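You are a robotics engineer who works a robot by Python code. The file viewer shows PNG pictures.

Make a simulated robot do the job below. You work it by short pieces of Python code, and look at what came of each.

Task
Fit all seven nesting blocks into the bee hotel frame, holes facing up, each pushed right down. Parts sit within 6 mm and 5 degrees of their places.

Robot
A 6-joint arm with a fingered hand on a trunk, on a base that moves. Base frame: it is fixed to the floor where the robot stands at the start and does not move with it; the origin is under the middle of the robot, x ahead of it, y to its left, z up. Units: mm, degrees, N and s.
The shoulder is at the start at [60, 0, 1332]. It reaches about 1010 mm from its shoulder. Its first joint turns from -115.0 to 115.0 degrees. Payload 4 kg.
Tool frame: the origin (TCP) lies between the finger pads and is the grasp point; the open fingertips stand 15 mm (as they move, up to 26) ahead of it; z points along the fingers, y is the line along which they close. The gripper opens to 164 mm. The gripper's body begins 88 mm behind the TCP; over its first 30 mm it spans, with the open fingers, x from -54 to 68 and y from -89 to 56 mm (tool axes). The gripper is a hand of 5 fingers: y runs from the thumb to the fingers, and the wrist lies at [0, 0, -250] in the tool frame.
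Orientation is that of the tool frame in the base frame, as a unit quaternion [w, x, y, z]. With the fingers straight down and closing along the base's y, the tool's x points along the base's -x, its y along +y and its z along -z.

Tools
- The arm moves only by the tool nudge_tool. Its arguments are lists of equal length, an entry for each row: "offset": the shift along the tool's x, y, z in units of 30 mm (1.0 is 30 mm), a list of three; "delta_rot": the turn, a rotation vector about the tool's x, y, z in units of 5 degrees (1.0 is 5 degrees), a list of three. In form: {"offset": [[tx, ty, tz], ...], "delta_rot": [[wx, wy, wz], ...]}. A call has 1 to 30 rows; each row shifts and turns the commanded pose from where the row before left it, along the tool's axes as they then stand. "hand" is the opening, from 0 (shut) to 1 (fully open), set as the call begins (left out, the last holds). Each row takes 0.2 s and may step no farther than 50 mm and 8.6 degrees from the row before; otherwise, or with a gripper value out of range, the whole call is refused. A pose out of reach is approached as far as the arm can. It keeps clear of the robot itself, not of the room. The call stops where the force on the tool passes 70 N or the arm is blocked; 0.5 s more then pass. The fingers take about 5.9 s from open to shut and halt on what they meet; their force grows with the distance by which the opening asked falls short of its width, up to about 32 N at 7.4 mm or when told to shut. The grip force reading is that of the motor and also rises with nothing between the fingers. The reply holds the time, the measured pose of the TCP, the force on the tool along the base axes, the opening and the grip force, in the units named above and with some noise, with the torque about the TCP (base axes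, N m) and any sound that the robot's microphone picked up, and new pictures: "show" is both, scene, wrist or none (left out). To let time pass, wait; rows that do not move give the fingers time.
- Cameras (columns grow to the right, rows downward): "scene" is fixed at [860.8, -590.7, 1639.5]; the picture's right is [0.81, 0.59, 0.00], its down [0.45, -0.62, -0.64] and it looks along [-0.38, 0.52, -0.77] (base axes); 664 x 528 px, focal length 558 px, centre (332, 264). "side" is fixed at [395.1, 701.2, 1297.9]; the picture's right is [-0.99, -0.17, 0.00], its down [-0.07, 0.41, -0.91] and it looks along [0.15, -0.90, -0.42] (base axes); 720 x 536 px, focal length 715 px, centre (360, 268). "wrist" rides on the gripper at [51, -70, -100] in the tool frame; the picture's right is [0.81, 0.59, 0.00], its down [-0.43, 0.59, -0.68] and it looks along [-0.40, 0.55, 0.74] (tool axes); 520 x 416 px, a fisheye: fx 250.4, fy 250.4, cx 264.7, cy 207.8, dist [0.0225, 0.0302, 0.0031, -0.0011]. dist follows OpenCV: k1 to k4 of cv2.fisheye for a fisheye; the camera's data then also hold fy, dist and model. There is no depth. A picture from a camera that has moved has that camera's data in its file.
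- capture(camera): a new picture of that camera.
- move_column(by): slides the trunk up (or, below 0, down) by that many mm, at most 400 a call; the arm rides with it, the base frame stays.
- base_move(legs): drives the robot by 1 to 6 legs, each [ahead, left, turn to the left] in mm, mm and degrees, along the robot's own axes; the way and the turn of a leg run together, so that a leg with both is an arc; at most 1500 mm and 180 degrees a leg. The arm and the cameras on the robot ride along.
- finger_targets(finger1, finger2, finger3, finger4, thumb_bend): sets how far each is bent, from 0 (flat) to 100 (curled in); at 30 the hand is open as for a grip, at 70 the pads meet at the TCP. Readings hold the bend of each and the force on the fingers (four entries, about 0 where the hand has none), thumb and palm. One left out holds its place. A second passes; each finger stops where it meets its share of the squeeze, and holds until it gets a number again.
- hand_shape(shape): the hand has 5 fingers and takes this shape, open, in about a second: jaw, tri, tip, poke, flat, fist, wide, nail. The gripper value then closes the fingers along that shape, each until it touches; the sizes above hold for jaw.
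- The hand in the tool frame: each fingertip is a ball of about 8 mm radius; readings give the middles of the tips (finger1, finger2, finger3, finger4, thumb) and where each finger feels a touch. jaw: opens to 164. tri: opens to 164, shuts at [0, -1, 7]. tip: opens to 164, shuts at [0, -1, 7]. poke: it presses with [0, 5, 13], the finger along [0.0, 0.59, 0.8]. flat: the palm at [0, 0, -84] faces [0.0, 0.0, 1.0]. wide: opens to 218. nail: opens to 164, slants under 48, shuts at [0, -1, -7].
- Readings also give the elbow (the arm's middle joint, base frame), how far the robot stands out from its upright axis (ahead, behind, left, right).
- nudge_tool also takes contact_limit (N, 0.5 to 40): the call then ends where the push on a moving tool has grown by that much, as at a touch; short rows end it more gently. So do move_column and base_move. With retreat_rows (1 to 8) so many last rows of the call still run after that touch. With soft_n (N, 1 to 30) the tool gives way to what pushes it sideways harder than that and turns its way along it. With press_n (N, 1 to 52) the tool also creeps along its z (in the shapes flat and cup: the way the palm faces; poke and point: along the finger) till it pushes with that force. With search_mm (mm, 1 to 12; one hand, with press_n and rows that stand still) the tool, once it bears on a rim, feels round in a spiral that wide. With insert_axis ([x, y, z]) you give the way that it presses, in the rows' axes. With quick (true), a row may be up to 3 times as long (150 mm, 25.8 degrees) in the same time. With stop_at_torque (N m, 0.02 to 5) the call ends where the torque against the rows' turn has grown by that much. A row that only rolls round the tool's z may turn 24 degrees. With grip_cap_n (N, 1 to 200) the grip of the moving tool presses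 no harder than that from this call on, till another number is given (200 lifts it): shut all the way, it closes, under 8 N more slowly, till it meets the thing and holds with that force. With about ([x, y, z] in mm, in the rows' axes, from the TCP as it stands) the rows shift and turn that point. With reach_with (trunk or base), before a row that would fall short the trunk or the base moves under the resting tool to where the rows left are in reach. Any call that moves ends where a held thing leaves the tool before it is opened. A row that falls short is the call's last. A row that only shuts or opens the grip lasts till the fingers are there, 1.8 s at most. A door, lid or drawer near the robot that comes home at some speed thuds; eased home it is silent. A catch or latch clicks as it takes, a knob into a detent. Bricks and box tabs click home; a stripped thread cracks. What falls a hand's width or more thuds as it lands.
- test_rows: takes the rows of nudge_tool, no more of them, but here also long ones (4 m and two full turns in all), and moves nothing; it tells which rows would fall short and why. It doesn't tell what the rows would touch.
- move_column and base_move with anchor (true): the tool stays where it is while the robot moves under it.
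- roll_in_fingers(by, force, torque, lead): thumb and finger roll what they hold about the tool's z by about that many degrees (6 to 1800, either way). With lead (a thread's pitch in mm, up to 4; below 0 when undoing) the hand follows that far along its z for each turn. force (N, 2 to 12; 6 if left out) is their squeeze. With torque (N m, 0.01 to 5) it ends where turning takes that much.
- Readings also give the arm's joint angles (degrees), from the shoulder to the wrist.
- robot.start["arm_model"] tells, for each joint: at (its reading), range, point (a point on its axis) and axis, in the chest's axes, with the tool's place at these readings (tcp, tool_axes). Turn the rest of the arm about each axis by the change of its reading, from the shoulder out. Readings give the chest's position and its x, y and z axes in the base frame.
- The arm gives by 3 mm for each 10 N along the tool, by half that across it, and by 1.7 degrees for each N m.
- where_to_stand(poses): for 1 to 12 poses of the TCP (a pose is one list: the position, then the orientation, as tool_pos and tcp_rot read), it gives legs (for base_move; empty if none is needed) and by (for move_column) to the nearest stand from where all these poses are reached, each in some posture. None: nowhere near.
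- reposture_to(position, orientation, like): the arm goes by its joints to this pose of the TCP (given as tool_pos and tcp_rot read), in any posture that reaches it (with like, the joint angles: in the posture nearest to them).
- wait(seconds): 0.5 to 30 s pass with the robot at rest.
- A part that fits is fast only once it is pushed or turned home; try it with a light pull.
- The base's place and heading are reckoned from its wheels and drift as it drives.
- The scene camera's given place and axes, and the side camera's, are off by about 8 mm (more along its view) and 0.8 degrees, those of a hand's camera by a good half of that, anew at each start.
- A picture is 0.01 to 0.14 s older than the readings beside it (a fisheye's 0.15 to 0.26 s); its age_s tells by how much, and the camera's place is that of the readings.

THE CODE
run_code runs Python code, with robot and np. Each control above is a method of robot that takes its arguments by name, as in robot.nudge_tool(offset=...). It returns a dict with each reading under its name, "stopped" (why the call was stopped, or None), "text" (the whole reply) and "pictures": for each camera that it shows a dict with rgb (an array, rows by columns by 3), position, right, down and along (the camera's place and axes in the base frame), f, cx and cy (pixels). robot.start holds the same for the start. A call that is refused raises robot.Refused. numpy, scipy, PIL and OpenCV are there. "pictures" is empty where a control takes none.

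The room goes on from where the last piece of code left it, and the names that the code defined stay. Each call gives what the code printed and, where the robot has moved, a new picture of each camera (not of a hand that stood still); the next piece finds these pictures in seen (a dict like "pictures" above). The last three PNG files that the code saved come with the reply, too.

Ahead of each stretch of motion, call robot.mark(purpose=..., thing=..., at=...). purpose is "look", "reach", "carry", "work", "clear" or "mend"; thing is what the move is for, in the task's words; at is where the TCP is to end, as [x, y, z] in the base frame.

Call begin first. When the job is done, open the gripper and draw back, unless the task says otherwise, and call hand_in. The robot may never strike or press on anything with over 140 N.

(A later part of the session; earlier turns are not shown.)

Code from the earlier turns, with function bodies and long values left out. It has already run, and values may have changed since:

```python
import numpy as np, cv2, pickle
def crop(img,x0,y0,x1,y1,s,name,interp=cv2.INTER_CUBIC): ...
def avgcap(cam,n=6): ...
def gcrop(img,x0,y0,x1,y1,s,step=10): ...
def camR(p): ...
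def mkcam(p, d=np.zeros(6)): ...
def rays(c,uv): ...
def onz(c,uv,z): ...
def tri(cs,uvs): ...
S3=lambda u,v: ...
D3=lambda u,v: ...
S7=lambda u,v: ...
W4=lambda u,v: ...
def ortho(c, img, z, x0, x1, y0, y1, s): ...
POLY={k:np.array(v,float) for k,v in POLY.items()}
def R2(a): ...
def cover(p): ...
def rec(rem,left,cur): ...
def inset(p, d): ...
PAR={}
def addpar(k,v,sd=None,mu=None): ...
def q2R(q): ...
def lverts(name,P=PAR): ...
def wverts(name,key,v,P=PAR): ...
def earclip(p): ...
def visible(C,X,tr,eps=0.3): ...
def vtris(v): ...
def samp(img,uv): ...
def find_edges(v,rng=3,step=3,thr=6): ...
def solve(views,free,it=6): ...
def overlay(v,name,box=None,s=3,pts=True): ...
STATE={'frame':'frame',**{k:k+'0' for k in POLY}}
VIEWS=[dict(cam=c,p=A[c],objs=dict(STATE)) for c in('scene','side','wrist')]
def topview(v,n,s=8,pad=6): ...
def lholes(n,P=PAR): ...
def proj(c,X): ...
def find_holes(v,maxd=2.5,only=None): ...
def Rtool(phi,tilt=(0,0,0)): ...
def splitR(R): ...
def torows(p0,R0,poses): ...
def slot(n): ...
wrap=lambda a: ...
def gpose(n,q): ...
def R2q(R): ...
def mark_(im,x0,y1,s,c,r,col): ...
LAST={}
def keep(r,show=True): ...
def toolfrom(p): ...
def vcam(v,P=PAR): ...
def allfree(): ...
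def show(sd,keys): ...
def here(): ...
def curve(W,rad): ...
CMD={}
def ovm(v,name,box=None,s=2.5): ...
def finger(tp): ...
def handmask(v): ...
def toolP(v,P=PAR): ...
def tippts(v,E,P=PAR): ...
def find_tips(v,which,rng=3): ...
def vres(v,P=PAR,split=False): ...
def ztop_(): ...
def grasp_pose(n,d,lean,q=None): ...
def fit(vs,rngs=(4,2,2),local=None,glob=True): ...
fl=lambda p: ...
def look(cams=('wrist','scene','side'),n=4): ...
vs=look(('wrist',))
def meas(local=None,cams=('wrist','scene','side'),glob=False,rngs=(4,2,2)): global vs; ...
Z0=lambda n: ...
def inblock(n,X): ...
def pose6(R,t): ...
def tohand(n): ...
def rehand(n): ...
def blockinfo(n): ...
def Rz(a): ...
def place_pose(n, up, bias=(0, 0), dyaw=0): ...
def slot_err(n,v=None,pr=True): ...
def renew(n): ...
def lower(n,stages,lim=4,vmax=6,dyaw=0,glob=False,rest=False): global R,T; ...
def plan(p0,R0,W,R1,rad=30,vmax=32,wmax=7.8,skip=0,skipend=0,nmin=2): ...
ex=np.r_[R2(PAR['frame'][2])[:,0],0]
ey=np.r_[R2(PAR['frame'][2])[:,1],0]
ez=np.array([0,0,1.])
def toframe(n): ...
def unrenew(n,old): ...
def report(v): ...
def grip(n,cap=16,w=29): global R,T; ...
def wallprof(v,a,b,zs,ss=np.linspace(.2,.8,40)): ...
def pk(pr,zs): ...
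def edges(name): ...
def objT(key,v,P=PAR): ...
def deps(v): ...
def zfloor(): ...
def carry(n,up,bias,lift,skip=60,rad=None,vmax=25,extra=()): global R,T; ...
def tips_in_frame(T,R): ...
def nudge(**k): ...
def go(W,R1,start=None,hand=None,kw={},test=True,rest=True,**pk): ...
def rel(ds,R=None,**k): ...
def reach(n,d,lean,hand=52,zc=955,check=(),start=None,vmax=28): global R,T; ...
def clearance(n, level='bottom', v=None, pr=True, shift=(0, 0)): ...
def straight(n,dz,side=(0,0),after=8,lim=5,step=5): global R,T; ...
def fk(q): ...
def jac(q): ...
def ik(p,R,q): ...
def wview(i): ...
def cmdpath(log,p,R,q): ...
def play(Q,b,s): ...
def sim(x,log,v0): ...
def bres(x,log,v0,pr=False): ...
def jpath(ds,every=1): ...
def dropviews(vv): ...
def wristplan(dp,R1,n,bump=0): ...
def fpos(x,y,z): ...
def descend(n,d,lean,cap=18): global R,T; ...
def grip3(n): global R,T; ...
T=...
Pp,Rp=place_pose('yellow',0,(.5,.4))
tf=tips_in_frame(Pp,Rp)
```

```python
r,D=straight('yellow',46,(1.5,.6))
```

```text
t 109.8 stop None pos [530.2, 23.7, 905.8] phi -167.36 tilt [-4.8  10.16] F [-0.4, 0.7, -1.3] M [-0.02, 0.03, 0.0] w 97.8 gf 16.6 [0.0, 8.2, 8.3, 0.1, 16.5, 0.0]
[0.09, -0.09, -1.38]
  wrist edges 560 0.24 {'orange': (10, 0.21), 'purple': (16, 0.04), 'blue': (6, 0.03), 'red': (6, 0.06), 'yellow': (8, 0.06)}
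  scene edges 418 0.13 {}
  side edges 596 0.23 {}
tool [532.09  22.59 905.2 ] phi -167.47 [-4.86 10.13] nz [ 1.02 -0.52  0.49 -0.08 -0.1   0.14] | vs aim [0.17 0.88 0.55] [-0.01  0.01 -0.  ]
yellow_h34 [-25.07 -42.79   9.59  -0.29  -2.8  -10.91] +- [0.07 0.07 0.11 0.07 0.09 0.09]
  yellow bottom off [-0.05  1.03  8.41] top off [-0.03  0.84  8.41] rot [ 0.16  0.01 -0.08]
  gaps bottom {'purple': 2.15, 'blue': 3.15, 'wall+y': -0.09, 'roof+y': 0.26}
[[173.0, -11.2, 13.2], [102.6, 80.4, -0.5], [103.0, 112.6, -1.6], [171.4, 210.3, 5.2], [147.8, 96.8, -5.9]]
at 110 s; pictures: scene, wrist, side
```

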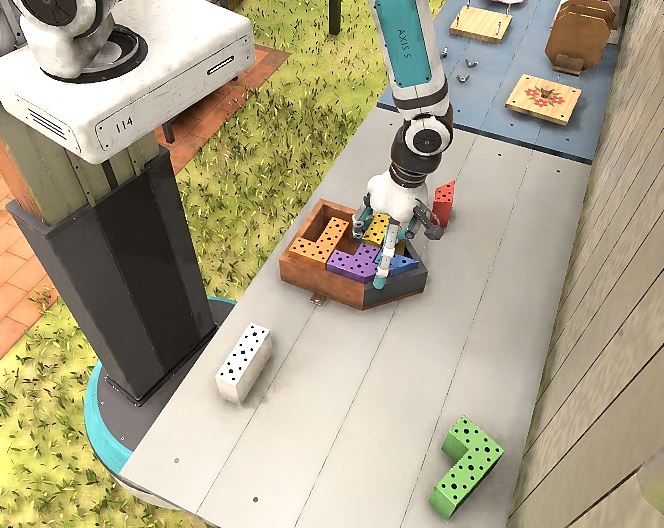

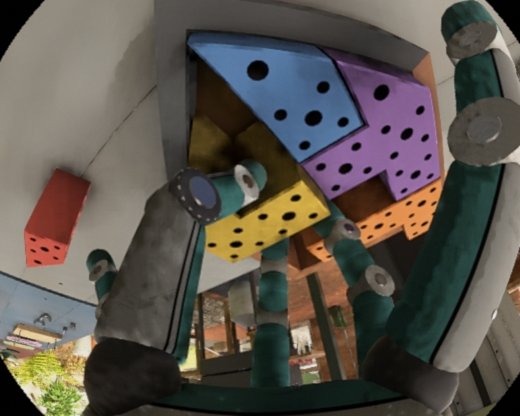

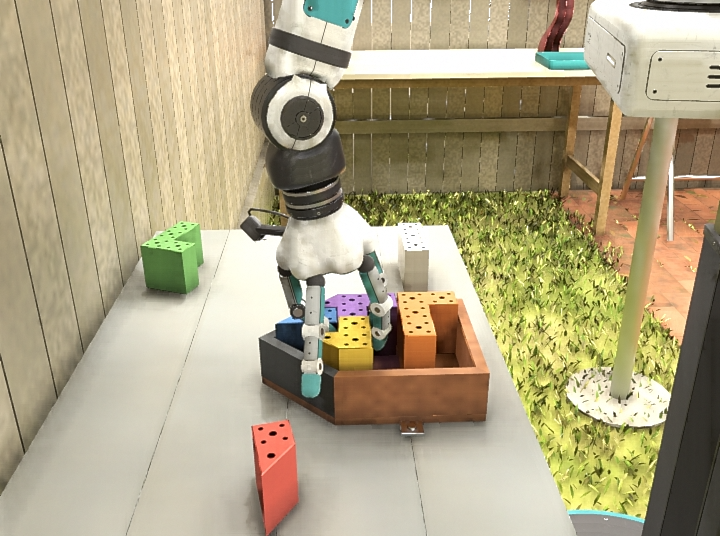

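```python
robot.mark(purpose='work',thing='yellow nesting block',at=fl(T-8.4*ez))
r=rel([-3*ez+.2*ex,-3*ez+.2*ex,-2*ez,-1.5*ez,-1.5*ez,-1.5*ez],contact_limit=8)
keep(robot.wait(seconds=.5)); CMD['p']=T-8.4*ez
k=rehand('yellow'); T,R=meas([k]); D=slot_err('yellow'); clearance('yellow'); print(tips_in_frame(T,R).round(1).tolist(),LAST['bend'],LAST['fingertips'])
```

```text
t 111.8 stop stopped in row 6: the force on the tool changed by as much as was asked; the commanded pose now lies on the row's line, as far along as the tool got pos [531.3, 23.2, 896.2] phi -167.36 tilt [-4.8  10.16] F [0.5, -0.3, 1.3] M [-0.03, 0.04, -0.02] w 97.9 gf 17.1 [0.0, 8.1, 8.5, 0.1, 17.4, 0.1]
t 112.3 stop None pos [531.1, 23.1, 896.2] phi -167.36 tilt [-4.8  10.16] F [0.6, 0.7, 1.7] M [-0.04, 0.02, 0.04] w 97.9 gf 17.8 [0.0, 8.1, 8.3, 0.1, 17.5, 0.1]
  wrist edges 528 0.21 {'orange': (7, 0.14), 'purple': (15, 0.04), 'blue': (6, 0.06), 'red': (6, 0.05), 'yellow': (9, 0.12)}
  scene edges 408 0.13 {}
  side edges 577 0.22 {}
tool [533.09  22.6  895.95] phi -167.47 [-4.82 10.12] nz [ 1.06 -0.51 -0.81 -0.11  0.    0.12] | vs aim [ 1.    0.01 -0.85] [ 0.04 -0.    0.  ]
yellow_h35 [-24.94 -42.07  10.5   -0.11  -2.61 -11.01] +- [0.08 0.07 0.13 0.08 0.1  0.11]
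  yellow bottom off [0.4  0.71 0.03] top off [0.28 0.65 0.03] rot [ 0.05 -0.1   0.15]
  gaps bottom {'purple': 1.72, 'blue': 2.52, 'wall+y': 0.26, 'roof+y': 0.12}
[[174.0, -11.4, 3.8], [102.8, 79.6, -10.5], [103.1, 112.8, -10.7], [172.4, 210.1, -4.0], [148.1, 95.8, -13.7]] [9.0, 55.0, 55.0, 0.0, 69.0] [[108.9, -35.2, -9.3], [16.5, 31.6, 14.1], [-16.7, 31.1, 12.8], [-112.7, -36.1, -11.3], [0.7, -13.6, 8.0]]
at 112 s; pictures: scene, wrist, side
```

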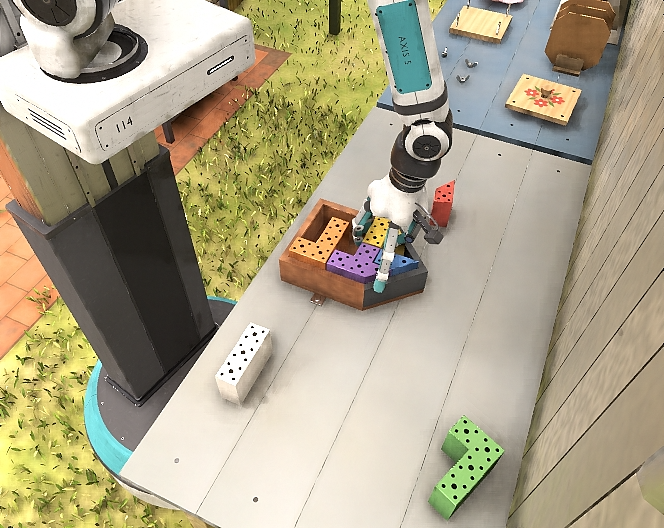

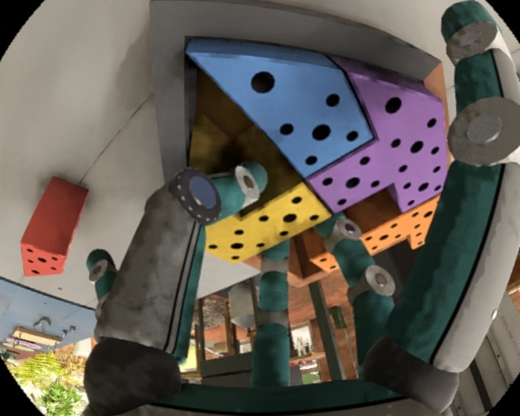

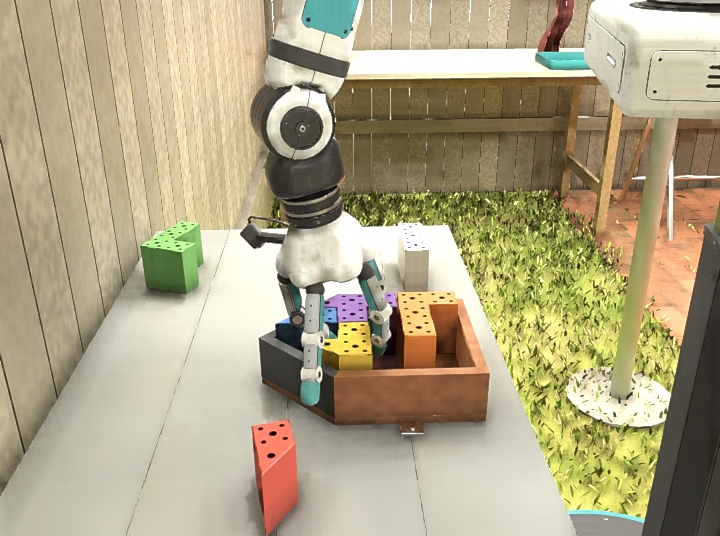

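```python
ky=toframe('yellow')
robot.mark(purpose='clear',thing='yellow nesting block',at=fl(T+45*ez))
r=keep(robot.finger_targets(finger2=51,finger3=51,thumb_bend=61)); print(r['fingertips'],r['bend'])
keep(robot.wait(seconds=.5)); print(LAST['fingertips'],LAST['bend'])
T,R=meas([ky]); slot_err('yellow'); print(tips_in_frame(T,R).round(1).tolist())
```

```text
t 113.6 stop None pos [532.4, 22.7, 895.8] phi -167.36 tilt [-4.8  10.16] F [0.3, -0.7, 0.3] M [-0.01, 0.01, 0.01] w 95.8 gf 0.0 [0.1, 0.0, 0.0, 0.0, 0.1, 0.0]
[[108.9, -35.2, -9.3], [26.7, 39.2, 9.7], [-26.7, 38.7, 9.0], [-113.8, -36.7, -11.8], [0.1, -26.8, 6.9]] [9.0, 50.0, 50.0, 0.0, 61.0]
t 114.1 stop None pos [532.4, 22.7, 895.8] phi -167.36 tilt [-4.8  10.16] F [0.5, -0.1, -0.2] M [0.0, 0.01, 0.0] w 95.8 gf 0.2 [0.0, 0.0, 0.0, 0.0, 0.0, 0.1]
[[108.9, -35.2, -9.3], [28.4, 38.8, 6.8], [-26.8, 37.3, 7.2], [-117.4, -38.6, -15.6], [-0.4, -26.5, 5.9]] [9.0, 50.0, 51.0, 0.0, 61.0]
  wrist edges 544 0.25 {'orange': (8, 0.22), 'purple': (15, 0.08), 'blue': (6, 0.08), 'red': (6, 0.06), 'yellow': (11, 0.09)}
  scene edges 403 0.13 {}
  side edges 567 0.24 {}
tool [533.2   21.86 895.52] phi -167.46 [-4.8  10.12] nz [ 2.04 -0.38 -0.11 -0.08 -0.04  0.1 ] | vs aim [ 1.11 -0.72 -1.29] [ 0.05 -0.    0.01]
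yellow_in36 [581.46   8.01 102.29] +- [0.04 0.07 0.07]
  yellow bottom off [0.85 0.46 0.  ] top off [0.85 0.46 0.  ] rot [0.   0.   0.27]
[[174.0, -12.1, 3.4], [97.2, 67.2, -1.9], [97.9, 122.4, -4.9], [175.5, 214.2, -0.9], [161.1, 96.3, -14.6]]
at 114 s; pictures: scene, wrist, side
```

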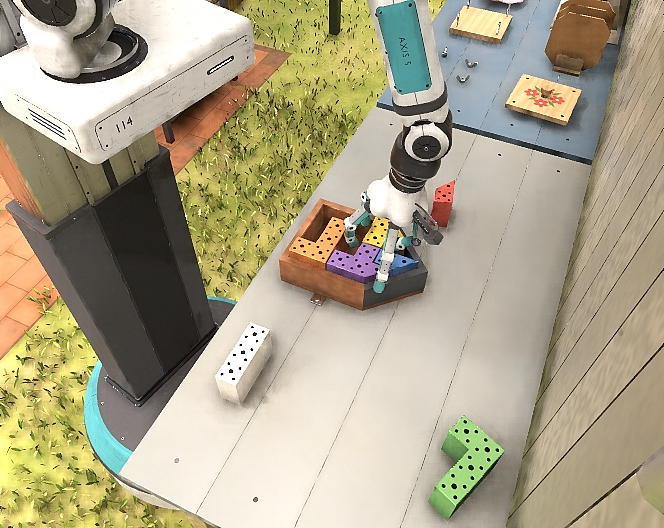

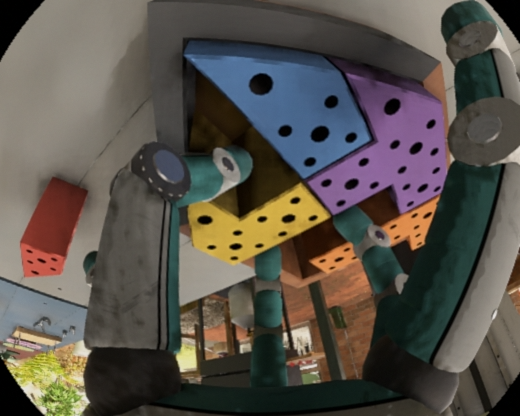

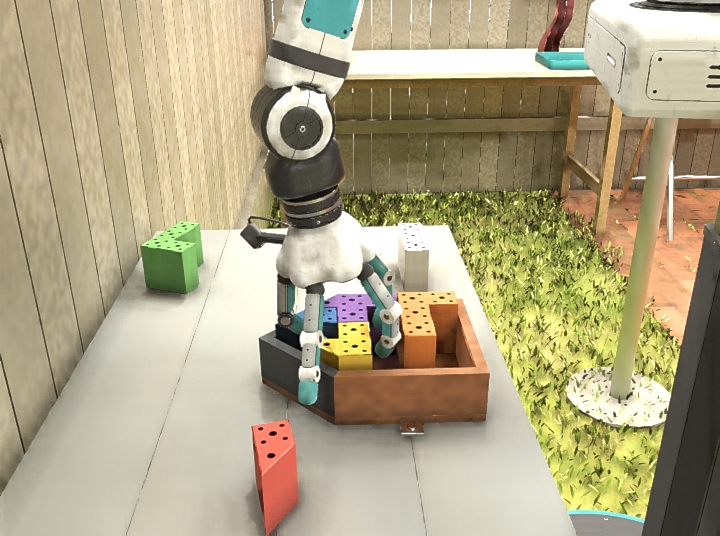

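```python
def go(W,R1,start=None,hand=None,kw={},test=True,rest=True,handz=None,**pk):
    p0,R0=start if start is not None else here(); ps=plan(p0,R0,W,R1,**pk); rows=torows(p0,R0,ps)
    if test:
        tx=robot.test_rows(**torows(p0,R0,ps[::-1][::2][::-1] if len(ps)>30 else ps))['text']
        if not tx.startswith('every row'): print('NOT MOVED:',tx); raise RuntimeError(tx)
    n=len(ps); cuts=[0,n] if n<=30 else [0,n-30,n]; ha=0
    if handz is not None: ha=next(i for i,(p,_) in enumerate(ps) if p[2]>=handz)+1; cuts=[0,ha,n]
    for a,b in zip(cuts[:-1],cuts[1:]):
        k=dict(kw)
        if hand is not None and a==ha: k['hand']=hand
        r=keep(nudge(offset=rows['offset'][a:b],delta_rot=rows['delta_rot'][a:b],**k))
        ex_=[l for l in r['text'].split('\n') if l.split(':')[0] not in robot.start and not l.startswith(('touch','joints allow','stopped'))]
        if ex_: print('  !',ex_)
        if r['stopped']: break
    if rest: keep(robot.wait(seconds=0.5),False); print('  rest F',LAST['force'],'M',LAST['moment'],'q',LAST['joint angles'])
    CMD.update(p=np.array(W[-1],float),R=R1); print('  rows',n,'aim',CMD['p']); return r
def reach(n,d,lean,hand=52,zc=955,check=(),start=None,vmax=28,handz=None):
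    global T,R
    T,R=start or toolP(vs[0]); G,RG=grasp_pose(n,d,lean); old=STATE[n]
    robot.mark(purpose='reach',thing=n+' nesting block',at=fl(G))
    r=go([np.r_[T[:2],zc],np.r_[G[:2],zc],G+28*ez],RG,start=(T,R),rad=[(30,50),(50,25)],skip=max(928-T[2],0),skipend=10,vmax=vmax,hand=hand/164 if hand else None,handz=handz)
    k=renew(n); T,R=meas([k]+[STATE[c] for c in check],rngs=(6,3,2,2)); print('moved by',PAR[k]-PAR[old])
    if np.abs(PAR[k]-PAR[old]).max()<.6: unrenew(n,old); solve(vs,[vs[0]['nz']]+[STATE[c] for c in check])
    for c in check: slot_err(c)
    print(LAST['shape'],LAST['fingertips'])
renew('yellow')
reach('red',6.5,0,check=['yellow','blue'],zc=960,handz=922)
```

```text
t 115.0 stop None pos [532.7, 22.8, 921.8] phi -167.36 tilt [-4.64 10.18] F [0.0, 0.2, 0.9] M [-0.01, 0.04, 0.02] w 95.8 gf 0.2 [0.0, 0.0, 0.0, 0.0, 0.0, 0.0]
t 120.3 stop None pos [565.7, 201.3, 915.3] phi 24.50 tilt [-0.17  0.38] F [0.0, -0.3, -0.6] M [-0.01, -0.02, -0.01] w 51.5 gf 0.1 [0.0, 0.0, 0.0, 0.0, 0.0, 0.0]
  rest F [0.0, -0.5, 0.2] M [0.01, 0.0, 0.0] q [-44.8, 57.1, 0.0, 91.4, 0.4, 31.8, 19.9]
  rows 26 aim [567.33 200.34 916.53]
  wrist edges 356 0.13 {'purple': (3, 0.09), 'blue': (6, 0.08), 'red': (6, 0.06), 'yellow': (10, 0.03)}
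  scene edges 447 0.13 {}
  side edges 479 0.19 {}
tool [565.88 199.57 915.27] phi 24.64 [-0.27  0.43] nz [-0.63  0.35  0.47 -0.13  0.06  0.01] | vs aim [-1.45 -0.77 -1.26] [-0.27  0.43  0.13]
red_t38 [527.94 236.24 -65.6 ] +- [0.06 0.08 0.08]
yellow_in37 [581.39   7.92 102.31] +- [0.06 0.1  0.08]
blue_in16 [ 616.99   14.71 -168.02] +- [0.14 0.22 0.27]
moved by [ 0.04  0.16 -0.11]
  yellow bottom off [0.75 0.36 0.  ] top off [0.75 0.36 0.  ] rot [0.   0.   0.27]
  blue bottom off [ 1.23 -0.15  0.  ] top off [ 1.23 -0.15  0.  ] rot [ 0.    0.   -0.06]
tri [[113.3, -37.1, -11.0], [20.2, 27.0, 7.1], [-20.5, 26.4, 7.0], [-112.6, -36.6, -11.3], [0.5, -32.8, 7.5]]
at 121 s; pictures: scene, wrist, side
```

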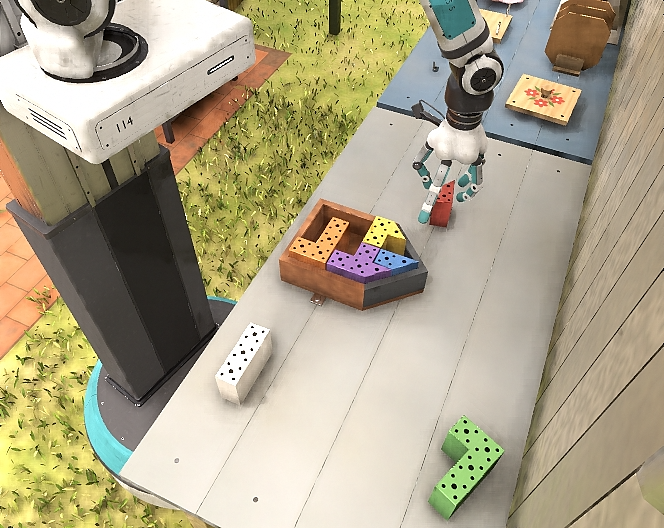

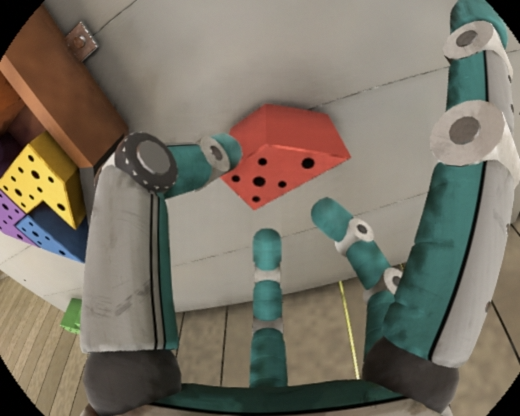

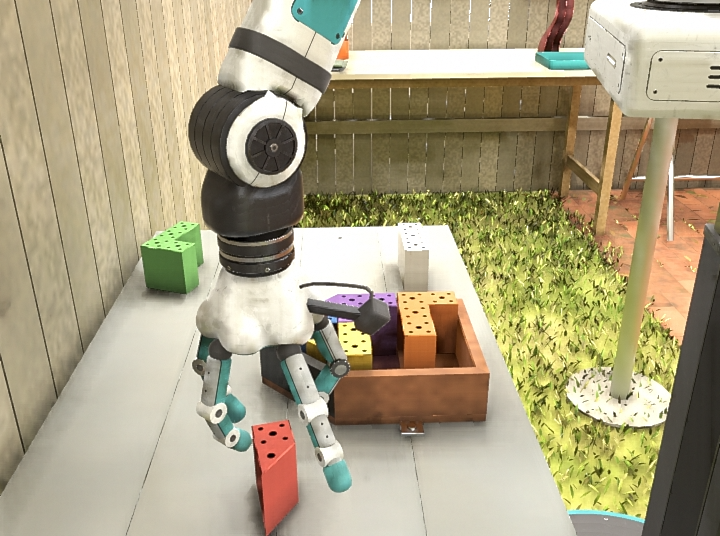

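```python
r,tp=descend('red',6.5,0,cap=16); dropviews(vs)
assert not r['stopped'] and np.linalg.norm((T-CMD['p'])[:2])<1.8 and tp[[1,2,4],2].max()<-4.5
grip('red',cap=16,w=0)
```

```text
t 122.4 stop None pos [568.7, 202.2, 889.4] phi 24.75 tilt [ 0.23 -0.28] F [0.0, -0.6, -0.2] M [-0.03, 0.03, 0.0] w 51.5 gf 0.1 [0.1, 0.1, 0.1, 0.0, 0.0, 0.0]
  rows 6 aim [567.33 200.34 888.53]
  wrist edges 337 0.15 {'blue': (3, 0.28), 'red': (6, 0.04), 'yellow': (4, 0.15)}
  scene edges 441 0.13 {}
  side edges 455 0.25 {}
tool [568.17 200.91 891.16] phi 24.68 [ 0.22 -0.2 ] nz [-1.32 -1.25  1.36  0.05  0.03 -0.09] | vs aim [0.84 0.57 2.63] [ 0.22 -0.2   0.16]
[[-64.5, -15.4, 13.2], [28.4, 49.0, -4.8], [69.1, 48.5, -4.8], [161.4, -14.3, 13.0], [48.3, -10.7, -5.5]]
t 123.9 stop None pos [568.7, 202.2, 889.3] phi 24.75 tilt [ 0.23 -0.28] F [0.9, -0.8, -0.6] M [0.03, -0.03, 0.02] w 35.9 gf 15.9 [0.0, 7.2, 7.7, 0.1, 15.2, 0.0]
t 124.4 stop None pos [568.7, 202.2, 889.3] phi 24.75 tilt [ 0.23 -0.28] F [0.5, 0.6, 0.4] M [0.0, -0.01, -0.02] w 36.1 gf 16.1 [0.1, 7.8, 8.3, 0.1, 16.0, 0.0]
[[98.6, -31.8, 0.7], [13.2, 20.5, 5.7], [-13.7, 21.2, 5.6], [-97.6, -31.9, 1.1], [0.5, -25.4, 5.6]]
  wrist edges 358 0.13 {'blue': (3, 0.25), 'red': (6, 0.07), 'yellow': (3, 0.12)}
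  scene edges 438 0.13 {}
  side edges 444 0.24 {}
tool [568.27 201.24 889.73] phi 24.69 [ 0.23 -0.24] nz [-1.26 -0.95 -0.1   0.04  0.01 -0.08] | vs aim [0.94 0.91 1.2 ] [ 0.23 -0.25  0.17]
red_h39 [-48.77 -19.41   0.49  -0.06  -0.79  -1.1 ] +- [0.06 0.09 0.09 0.08 0.08 0.08]
 block [529.75 236.33 822.33] [-65.38  -0.68  -0.78] tips [[35.4, 40.1, -5.9], [62.3, 40.8, -6.2], [48.2, -5.8, -6.9]]
at 124 s; pictures: scene, wrist, side
```

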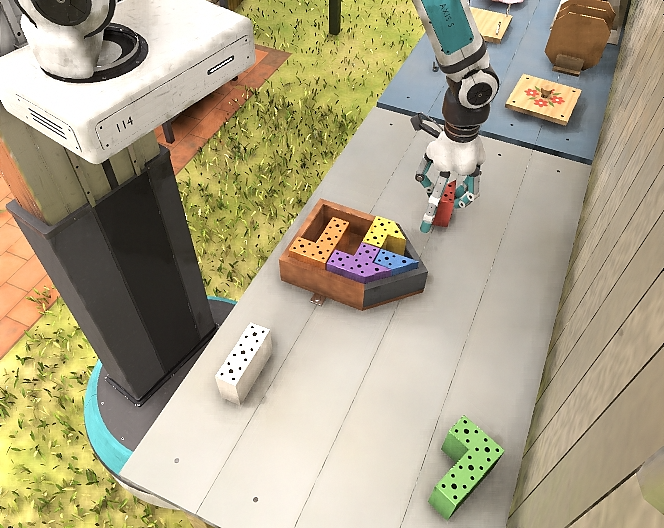

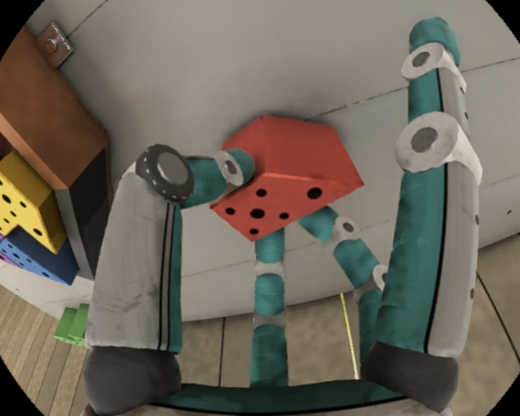

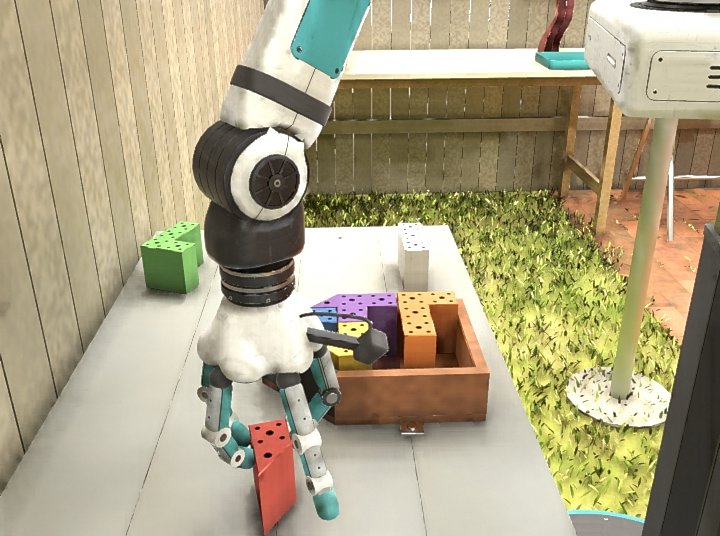

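```python
carry('red',80,(2.0,.1),108,skip=45,rad=[(40,50),(45,18)],extra=[STATE['yellow'],STATE['blue']]); clearance('red')
```

```text
t 128.6 stop None pos [563.3, 22.2, 979.0] phi -77.83 tilt [-1.03 -1.15] F [-0.3, 0.0, -0.4] M [-0.02, -0.01, 0.02] w 35.4 gf 15.9 [0.0, 9.1, 9.2, 0.0, 18.4, 0.1]
  rest F [-0.1, -0.8, -0.9] M [0.02, 0.01, 0.01] q [-29.5, 38.4, 0.0, 117.8, -3.3, 23.2, 110.6]
  rows 18 aim [566.57  21.06 978.51]
  wrist edges 327 0.14 {'orange': (13, 0.03), 'green': (1, 0.13), 'red': (6, 0.07), 'yellow': (6, 0.03)}
  scene edges 429 0.13 {}
  side edges 574 0.2 {}
tool [565.09  21.53 979.42] phi -77.89 [-0.88 -1.1 ] nz [ 1.6  -0.77  0.    0.02 -0.02  0.13] | vs aim [-1.47  0.48  0.91] [ 0.03 -0.11  0.01]
red_h40 [-48.72 -20.58   0.07  -0.23  -0.72  -0.43] +- [0.06 0.09 0.09 0.09 0.08 0.08]
yellow_in37 [581.48   8.02 102.47] +- [0.06 0.1  0.09]
blue_in16 [ 616.91   14.93 -167.76] +- [0.19 0.31 0.39]
 block [608.78  51.15 911.97] [-168.13    0.18    0.66] tips [[33.6, 40.7, -5.5], [63.2, 40.8, -6.5], [48.4, -5.1, -7.0]]
  red bottom off [ 0.77  1.38 80.63] top off [ 0.56  2.16 80.62] rot [-0.66 -0.18 -0.15]
  gaps bottom {'purple': 2.84, 'blue': 2.25, 'yellow': -0.04, 'roof+y': -0.55, 'roof-y': 2.08}
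at 129 s; pictures: scene, wrist, side, a.png
```

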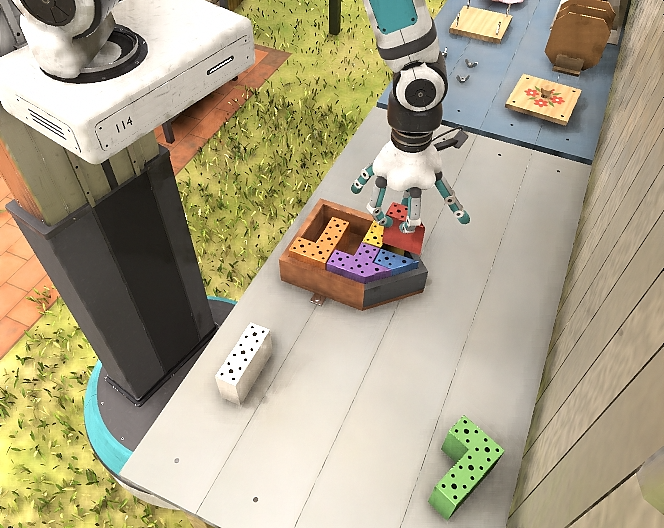

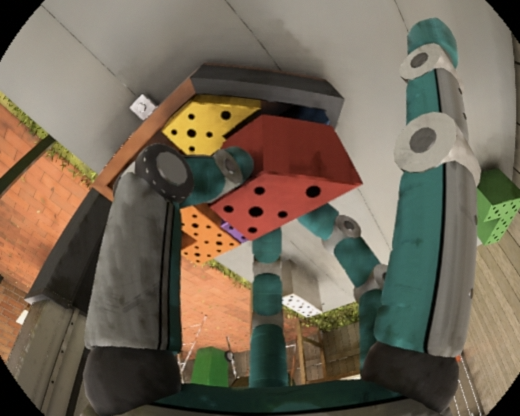

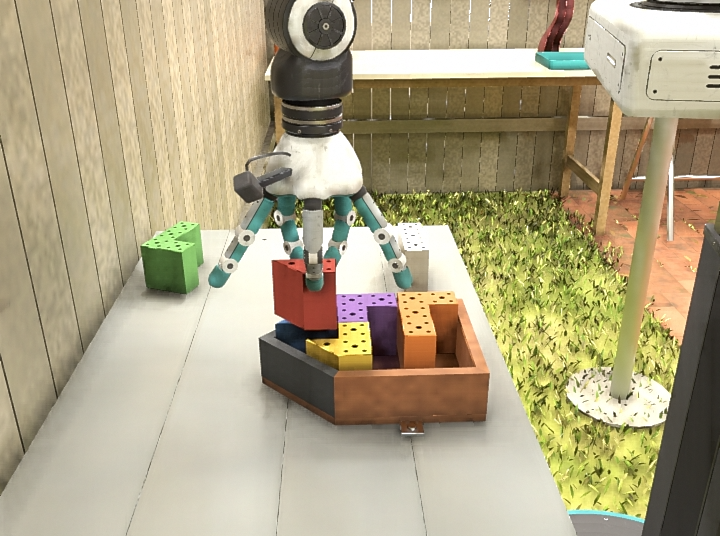

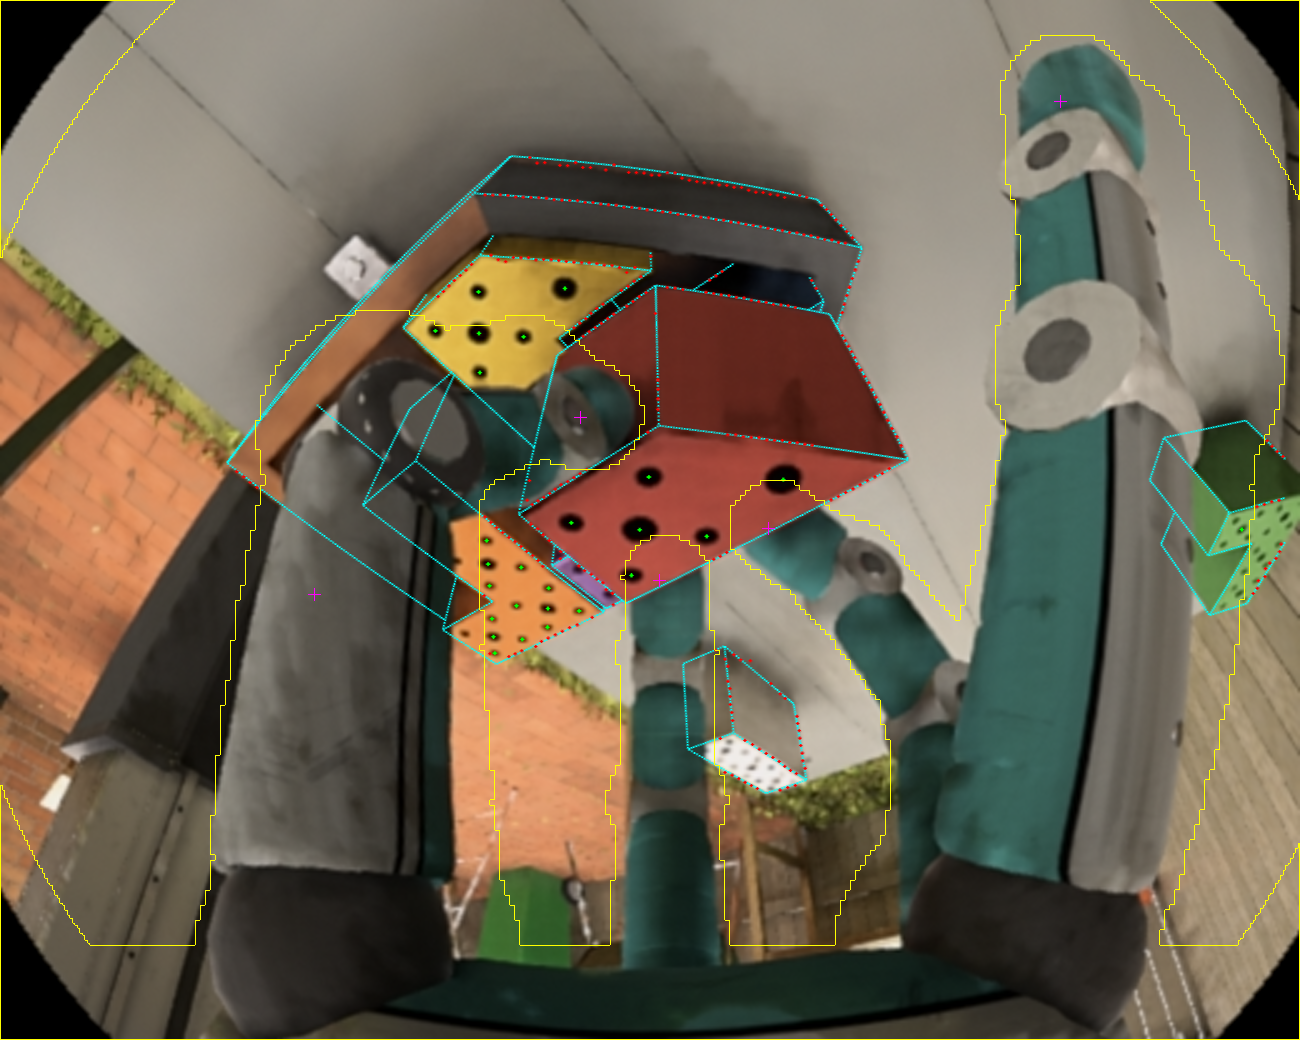

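```python
def refit_placed():
    ks=[k for k in STATE.values() if '_in' in k]; vv=[v for v in VIEWS if any(k in v['objs'].values() for k in ks)][-36:]
    solve(vv,ks+[v['nz'] for v in vv]+[k for k in STATE.values() if '_h' in k],it=3)
refit_placed()
D=lower('red',[(75,(1.2,.05)),(71,(1.2,.05))],vmax=3,lim=3,rest=True); c=clearance('red')
```

```text
t 130.6 stop None pos [565.9, 20.1, 967.5] phi -77.94 tilt [-0.5  -0.74] F [-0.3, -0.1, -1.0] M [-0.03, -0.01, -0.02] w 34.8 gf 15.9 [0.0, 9.3, 9.5, 0.0, 18.7, 0.1]
  rest F [-0.5, 0.3, 0.1] M [-0.02, -0.04, 0.02] q [-28.9, 40.0, 0.0, 117.1, -2.2, 22.4, 108.9]
  rows 6 aim [566.17  19.6  969.77]
  wrist edges 359 0.13 {'orange': (13, 0.05), 'purple': (2, 0.04), 'green': (1, 0.1), 'red': (6, 0.05), 'yellow': (5, 0.04)}
  scene edges 409 0.13 {}
  side edges 566 0.14 {}
tool [566.91  19.38 968.63] phi -77.90 [-0.54 -0.74] nz [ 1.54  0.75  0.08  0.08 -0.04  0.02] | vs aim [ 0.75 -0.21 -1.15] [-0.27  0.06 -0.17]
red_h41 [-48.77 -20.66  -0.38  -0.14  -1.19  -0.78] +- [0.07 0.09 0.09 0.09 0.08 0.08]
  red bottom off [ 1.29 -0.2  69.64] top off [ 1.98 -0.32 69.64] rot [ 0.1   0.58 -0.08]
  gaps bottom {'purple': 1.72, 'blue': 0.77, 'yellow': 1.34, 'roof+y': 0.2, 'roof-y': 0.63}
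at 131 s; pictures: scene, wrist, side
```

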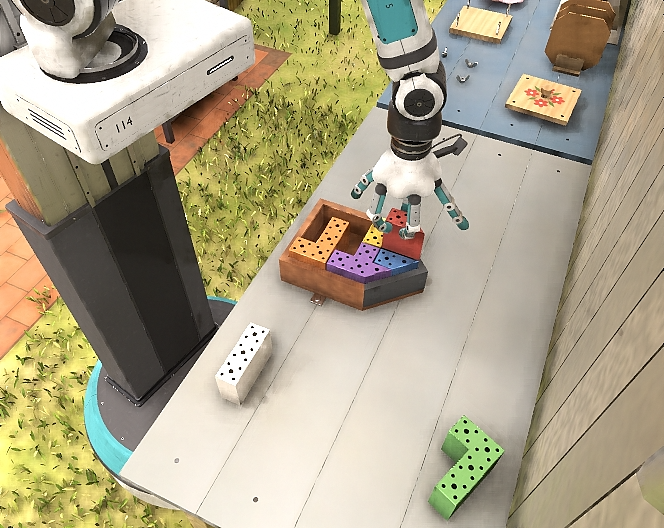

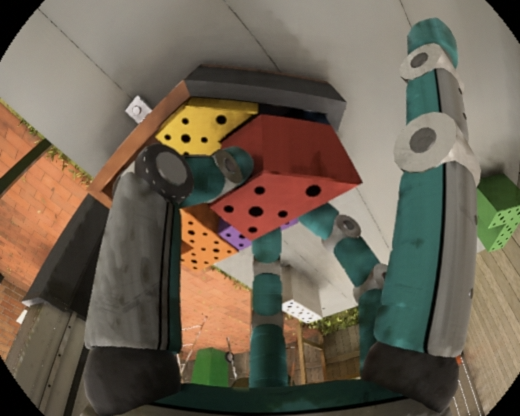

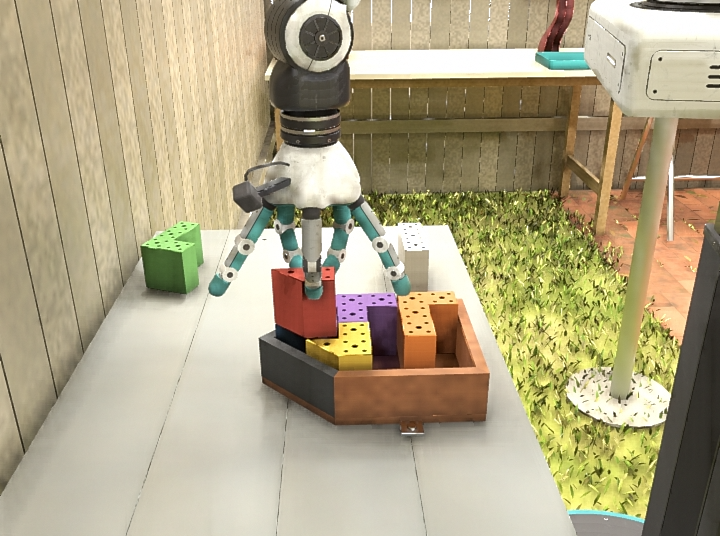

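```python
r,D=straight('red',16,(-.8,0),after=4,lim=3,step=3)
```

```text
t 132.8 stop None pos [566.0, 19.0, 952.2] phi -77.94 tilt [-0.5  -0.74] F [0.2, 0.4, -0.8] M [-0.01, 0.03, -0.02] w 35.1 gf 15.8 [0.1, 9.5, 9.4, 0.0, 19.0, 0.0]
[-0.1, 0.35, -1.27]
  wrist edges 350 0.14 {'orange': (13, 0.06), 'purple': (4, 0.07), 'green': (1, 0.04), 'red': (6, 0.06), 'yellow': (2, 0.17)}
  scene edges 418 0.13 {}
  side edges 566 0.2 {}
tool [565.69  18.93 952.44] phi -77.91 [-0.54 -0.74] nz [0.44 1.37 0.84 0.09 0.05 0.07] | vs aim [-0.44 -0.29 -0.18] [-0.   -0.   -0.01]
red_h42 [-48.79 -20.79  -0.31  -0.16  -1.14  -0.49] +- [0.07 0.1  0.09 0.11 0.1  0.12]
  red bottom off [ 0.08 -0.58 53.57] top off [ 0.7  -0.36 53.57] rot [-0.19  0.52 -0.11]
  gaps bottom {'purple': 0.82, 'blue': 0.37, 'yellow': 0.11, 'roof+y': 1.32, 'roof-y': 1.21}
[[266.4, 119.0, 52.3], [182.6, 66.7, 47.8], [152.6, 67.9, 47.0], [75.5, 116.5, 47.7], [167.7, 112.3, 46.5]]
at 133 s; pictures: scene, wrist, side
```

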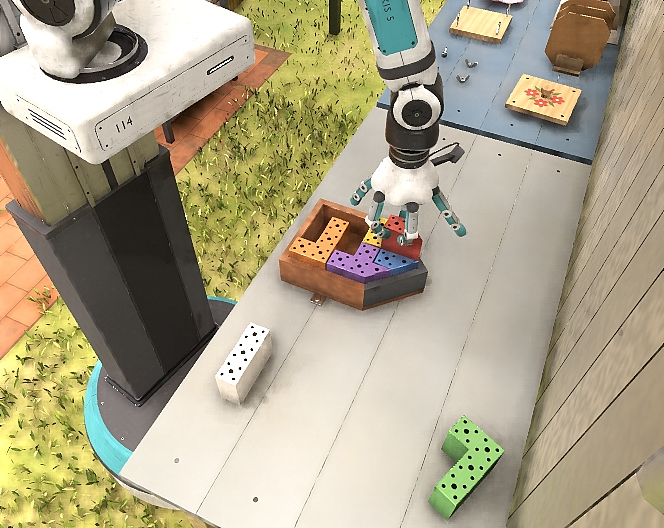

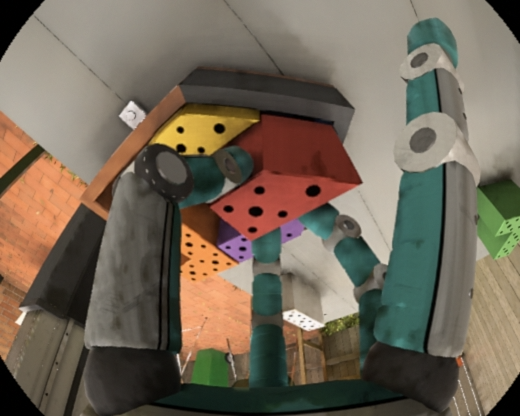

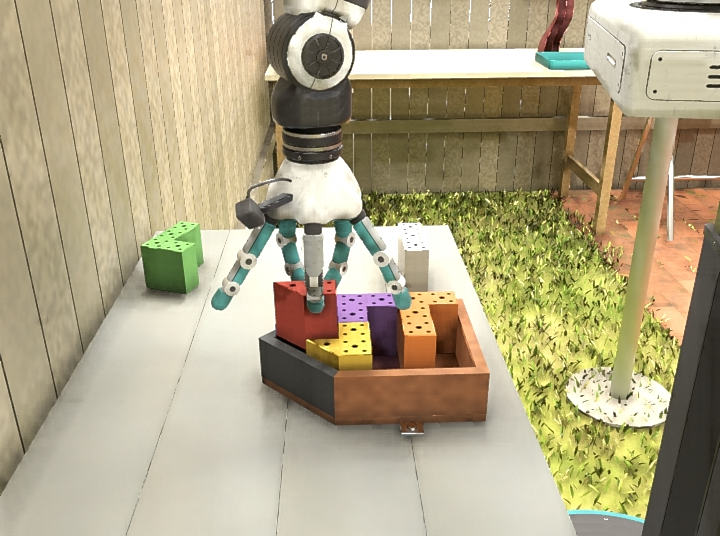

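```python
r,D=straight('red',34.5,(.6,.4),after=4,lim=4,step=4.5)
```

```text
t 135.2 stop None pos [566.1, 19.5, 917.1] phi -77.94 tilt [-0.5  -0.74] F [-0.2, -0.5, -0.8] M [-0.04, -0.01, 0.0] w 35.2 gf 16.7 [0.0, 9.6, 9.7, 0.0, 18.8, 0.0]
[-0.2, -0.76, -0.43]
  wrist edges 353 0.13 {'orange': (8, 0.08), 'purple': (8, 0.05), 'blue': (1, 0.15), 'red': (6, 0.03), 'yellow': (3, 0.08)}
  scene edges 399 0.13 {}
  side edges 529 0.13 {}
tool [566.88  19.43 918.  ] phi -77.93 [-0.6  -0.76] nz [0.33 0.83 0.33 0.01 0.04 0.05] | vs aim [ 0.69 -0.01  0.05] [-0.06 -0.02 -0.02]
red_h43 [-48.76 -20.91  -0.56  -0.03  -1.29  -0.1 ] +- [0.08 0.12 0.19 0.14 0.14 0.27]
  red bottom off [ 1.18 -0.87 19.13] top off [ 1.98 -0.1  19.12] rot [-0.65  0.67  0.01]
  gaps bottom {'purple': 1.26, 'blue': 0.16, 'yellow': 1.25, 'roof+y': 0.76, 'roof-y': 0.25}
[[267.7, 119.2, 17.8], [184.1, 66.9, 12.0], [153.9, 68.2, 12.6], [76.8, 116.8, 13.2], [169.0, 112.5, 12.1]]
at 135 s; pictures: scene, wrist, side
```

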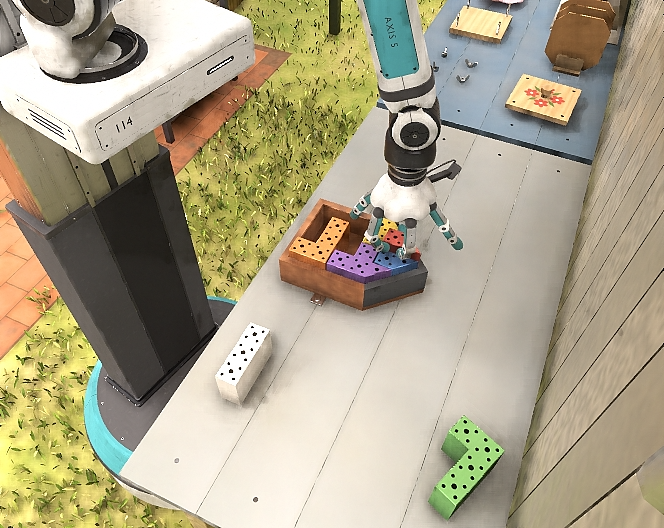

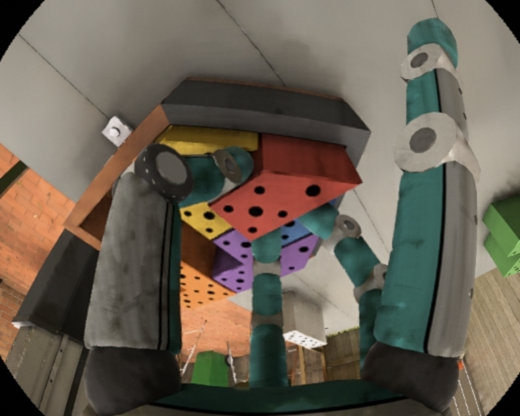

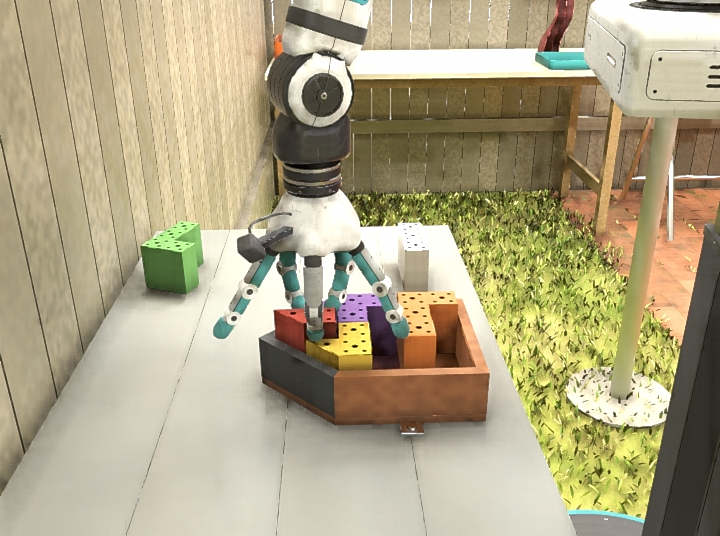

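```python
def free6(n):
    # height and tilt of a placed block, from the present pictures
    old=STATE[n]; Rb,tb=objT(old,vs[0]); k=n+'_chk'; addpar(k,pose6(Rb,tb),[5,5,10,5,5,5])
    for v in vs: v['objs'][n]=k
    for rng in(3,2):
        for v in vs: find_edges(v,rng); find_holes(v,3)
        sd=solve(vs,[k,vs[0]['nz']])
    STATE[n]=k; D=slot_err(n); STATE[n]=old
    for v in vs: v['objs'][n]=old
    return D
kr=toframe('red')
robot.mark(purpose='work',thing='red nesting block',at=fl(T-2*ez))
r=keep(nudge(**Z0(1),hand=42/164)); print([l for l in r['text'].split('\n') if l.split(':')[0] not in robot.start])
keep(robot.wait(seconds=.5))
T,R=meas([kr]); D=free6('red'); print(tips_in_frame(T,R).round(1).tolist())
```

```text
t 136.4 stop None pos [566.3, 19.8, 917.3] phi -77.94 tilt [-0.5  -0.74] F [-0.2, -0.4, -0.1] M [0.02, -0.01, 0.04] w 43.0 gf 0.0 [0.0, 0.1, 0.0, 0.0, 0.0, 0.0]
['mean force: [-0.16, -0.1, -0.25]', "joints allow a turn about the tool's z of: [60.0, -280.0]"]
t 137.0 stop None pos [566.2, 19.7, 917.3] phi -77.94 tilt [-0.5  -0.74] F [0.3, 0.4, 0.2] M [0.0, 0.0, 0.02] w 43.6 gf 0.0 [0.1, 0.0, 0.0, 0.0, 0.0, 0.0]
  wrist edges 305 0.13 {'orange': (10, 0.04), 'purple': (8, 0.11), 'blue': (4, 0.38), 'red': (6, 0.05)}
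  scene edges 390 0.13 {'blue': (4, 0.21), 'yellow': (1, 0.41)}
  side edges 526 0.23 {'yellow': (6, 0.66)}
tool [567.16  19.8  917.97] phi -77.95 [-0.58 -0.74] nz [ 0.57  0.96  0.16 -0.    0.07  0.04] | vs aim [0.96 0.36 0.03] [-0.04 -0.   -0.03]
red_in44 [ 607.52   48.8  -167.68] +- [0.09 0.11 0.13]
  red bottom off [-0.41 -1.76 -0.  ] top off [-0.79 -1.01 -0.01] rot [-0.63 -0.31  0.53]
[[280.3, 122.8, 28.4], [185.4, 63.9, 13.1], [151.6, 63.8, 13.4], [56.6, 123.3, 28.5], [168.3, 116.4, 12.4]]
at 137 s; pictures: scene, wrist, side
```

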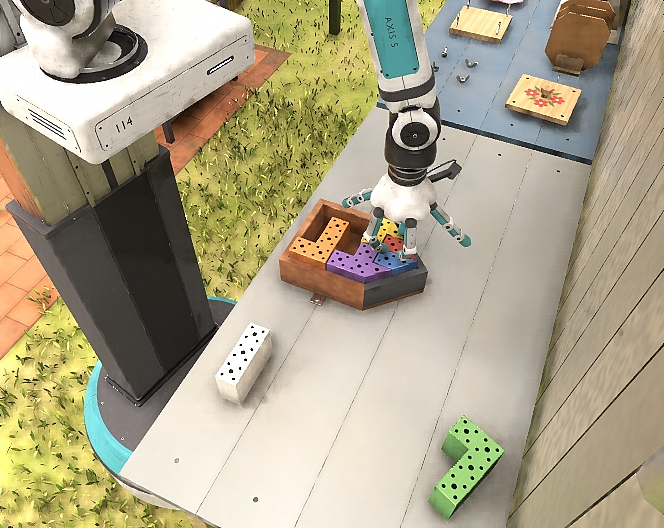

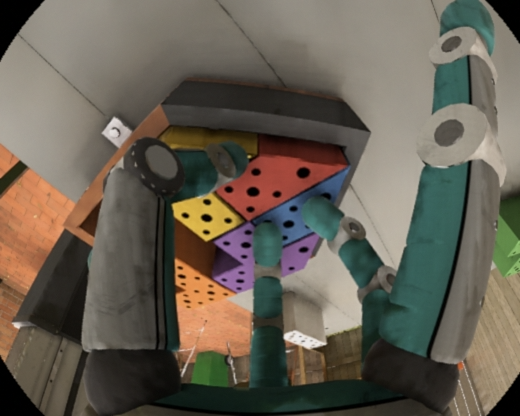

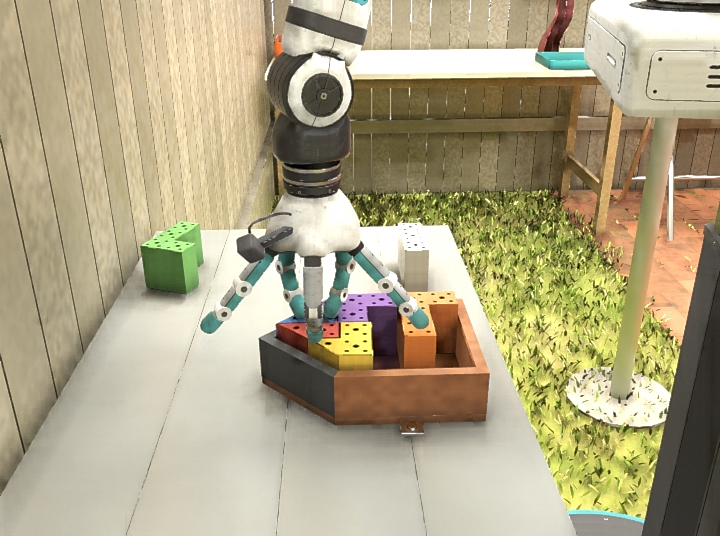

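```python
dropviews(vs)
def placed(): return [n for n in POLY if '_in' in STATE[n]]
r=rel([.7*ez+.5*ey-.5*ex]*3+[0*ez]*2+[-1.5*ez]*7,hand=14/164,contact_limit=10); print(r['fingertips'])
ks=[renew(n) for n in placed()]; T,R=meas(ks,rngs=(4,3,2,2)); print(tips_in_frame(T,R).round(1).tolist())
for n in placed(): slot_err(n)
```

```text
t 140.7 stop stopped in row 12: the force on the tool changed by as much as was asked; the commanded pose now lies on the row's line, as far along as the tool got pos [563.7, 20.8, 915.4] phi -77.94 tilt [-0.5  -0.74] F [0.9, 0.5, 1.1] M [0.01, 0.0, -0.02] w 15.0 gf 0.0 [0.0, 0.0, 0.1, 0.1, 1.0, 0.1]
[[111.4, -35.6, -9.0], [9.1, 12.1, 6.7], [-8.9, 11.4, 6.1], [-111.4, -35.8, -8.9], [0.0, -14.8, 5.8]]
  wrist edges 293 0.13 {'orange': (5, 0.05), 'purple': (7, 0.06), 'blue': (2, 0.06), 'yellow': (2, 0.03)}
  scene edges 392 0.13 {}
  side edges 533 0.22 {}
tool [565.21  21.99 916.07] phi -77.91 [-0.55 -0.76] nz [1.   0.93 0.27 0.01 0.04 0.03] | vs aim [-0.98  2.55 -1.88] [-0.01 -0.02 -0.  ]
orange_in45 [397.36   4.19 -78.27] +- [0.08 0.09 0.08]
purple_in46 [ 581.75    6.84 -168.35] +- [0.08 0.1  0.08]
blue_in47 [ 616.44   14.6  -168.09] +- [0.09 0.13 0.16]
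red_in48 [ 607.27   48.78 -167.69] +- [0.2  0.16 0.26]
yellow_in49 [578.74   5.31 100.25] +- [0.06 0.12 0.1 ]
[[278.8, 125.4, 26.6], [176.8, 77.4, 10.3], [158.8, 78.1, 10.7], [56.0, 125.3, 24.0], [167.6, 104.3, 10.8]]
  orange bottom off [-0.61 -0.82  0.  ] top off [-0.61 -0.82  0.  ] rot [ 0.    0.   -0.29]
  purple bottom off [ 0.83 -0.17  0.  ] top off [ 0.83 -0.17  0.  ] rot [ 0.    0.   -0.37]
  blue bottom off [ 0.66 -0.1   0.  ] top off [ 0.66 -0.1   0.  ] rot [ 0.    0.   -0.11]
  red bottom off [-1.06 -0.97  0.  ] top off [-1.06 -0.97  0.  ] rot [0.   0.   0.28]
  yellow bottom off [-1.07 -0.13  0.  ] top off [-1.07 -0.13  0.  ] rot [ 0.    0.   -1.77]
at 141 s; pictures: scene, wrist, side
```

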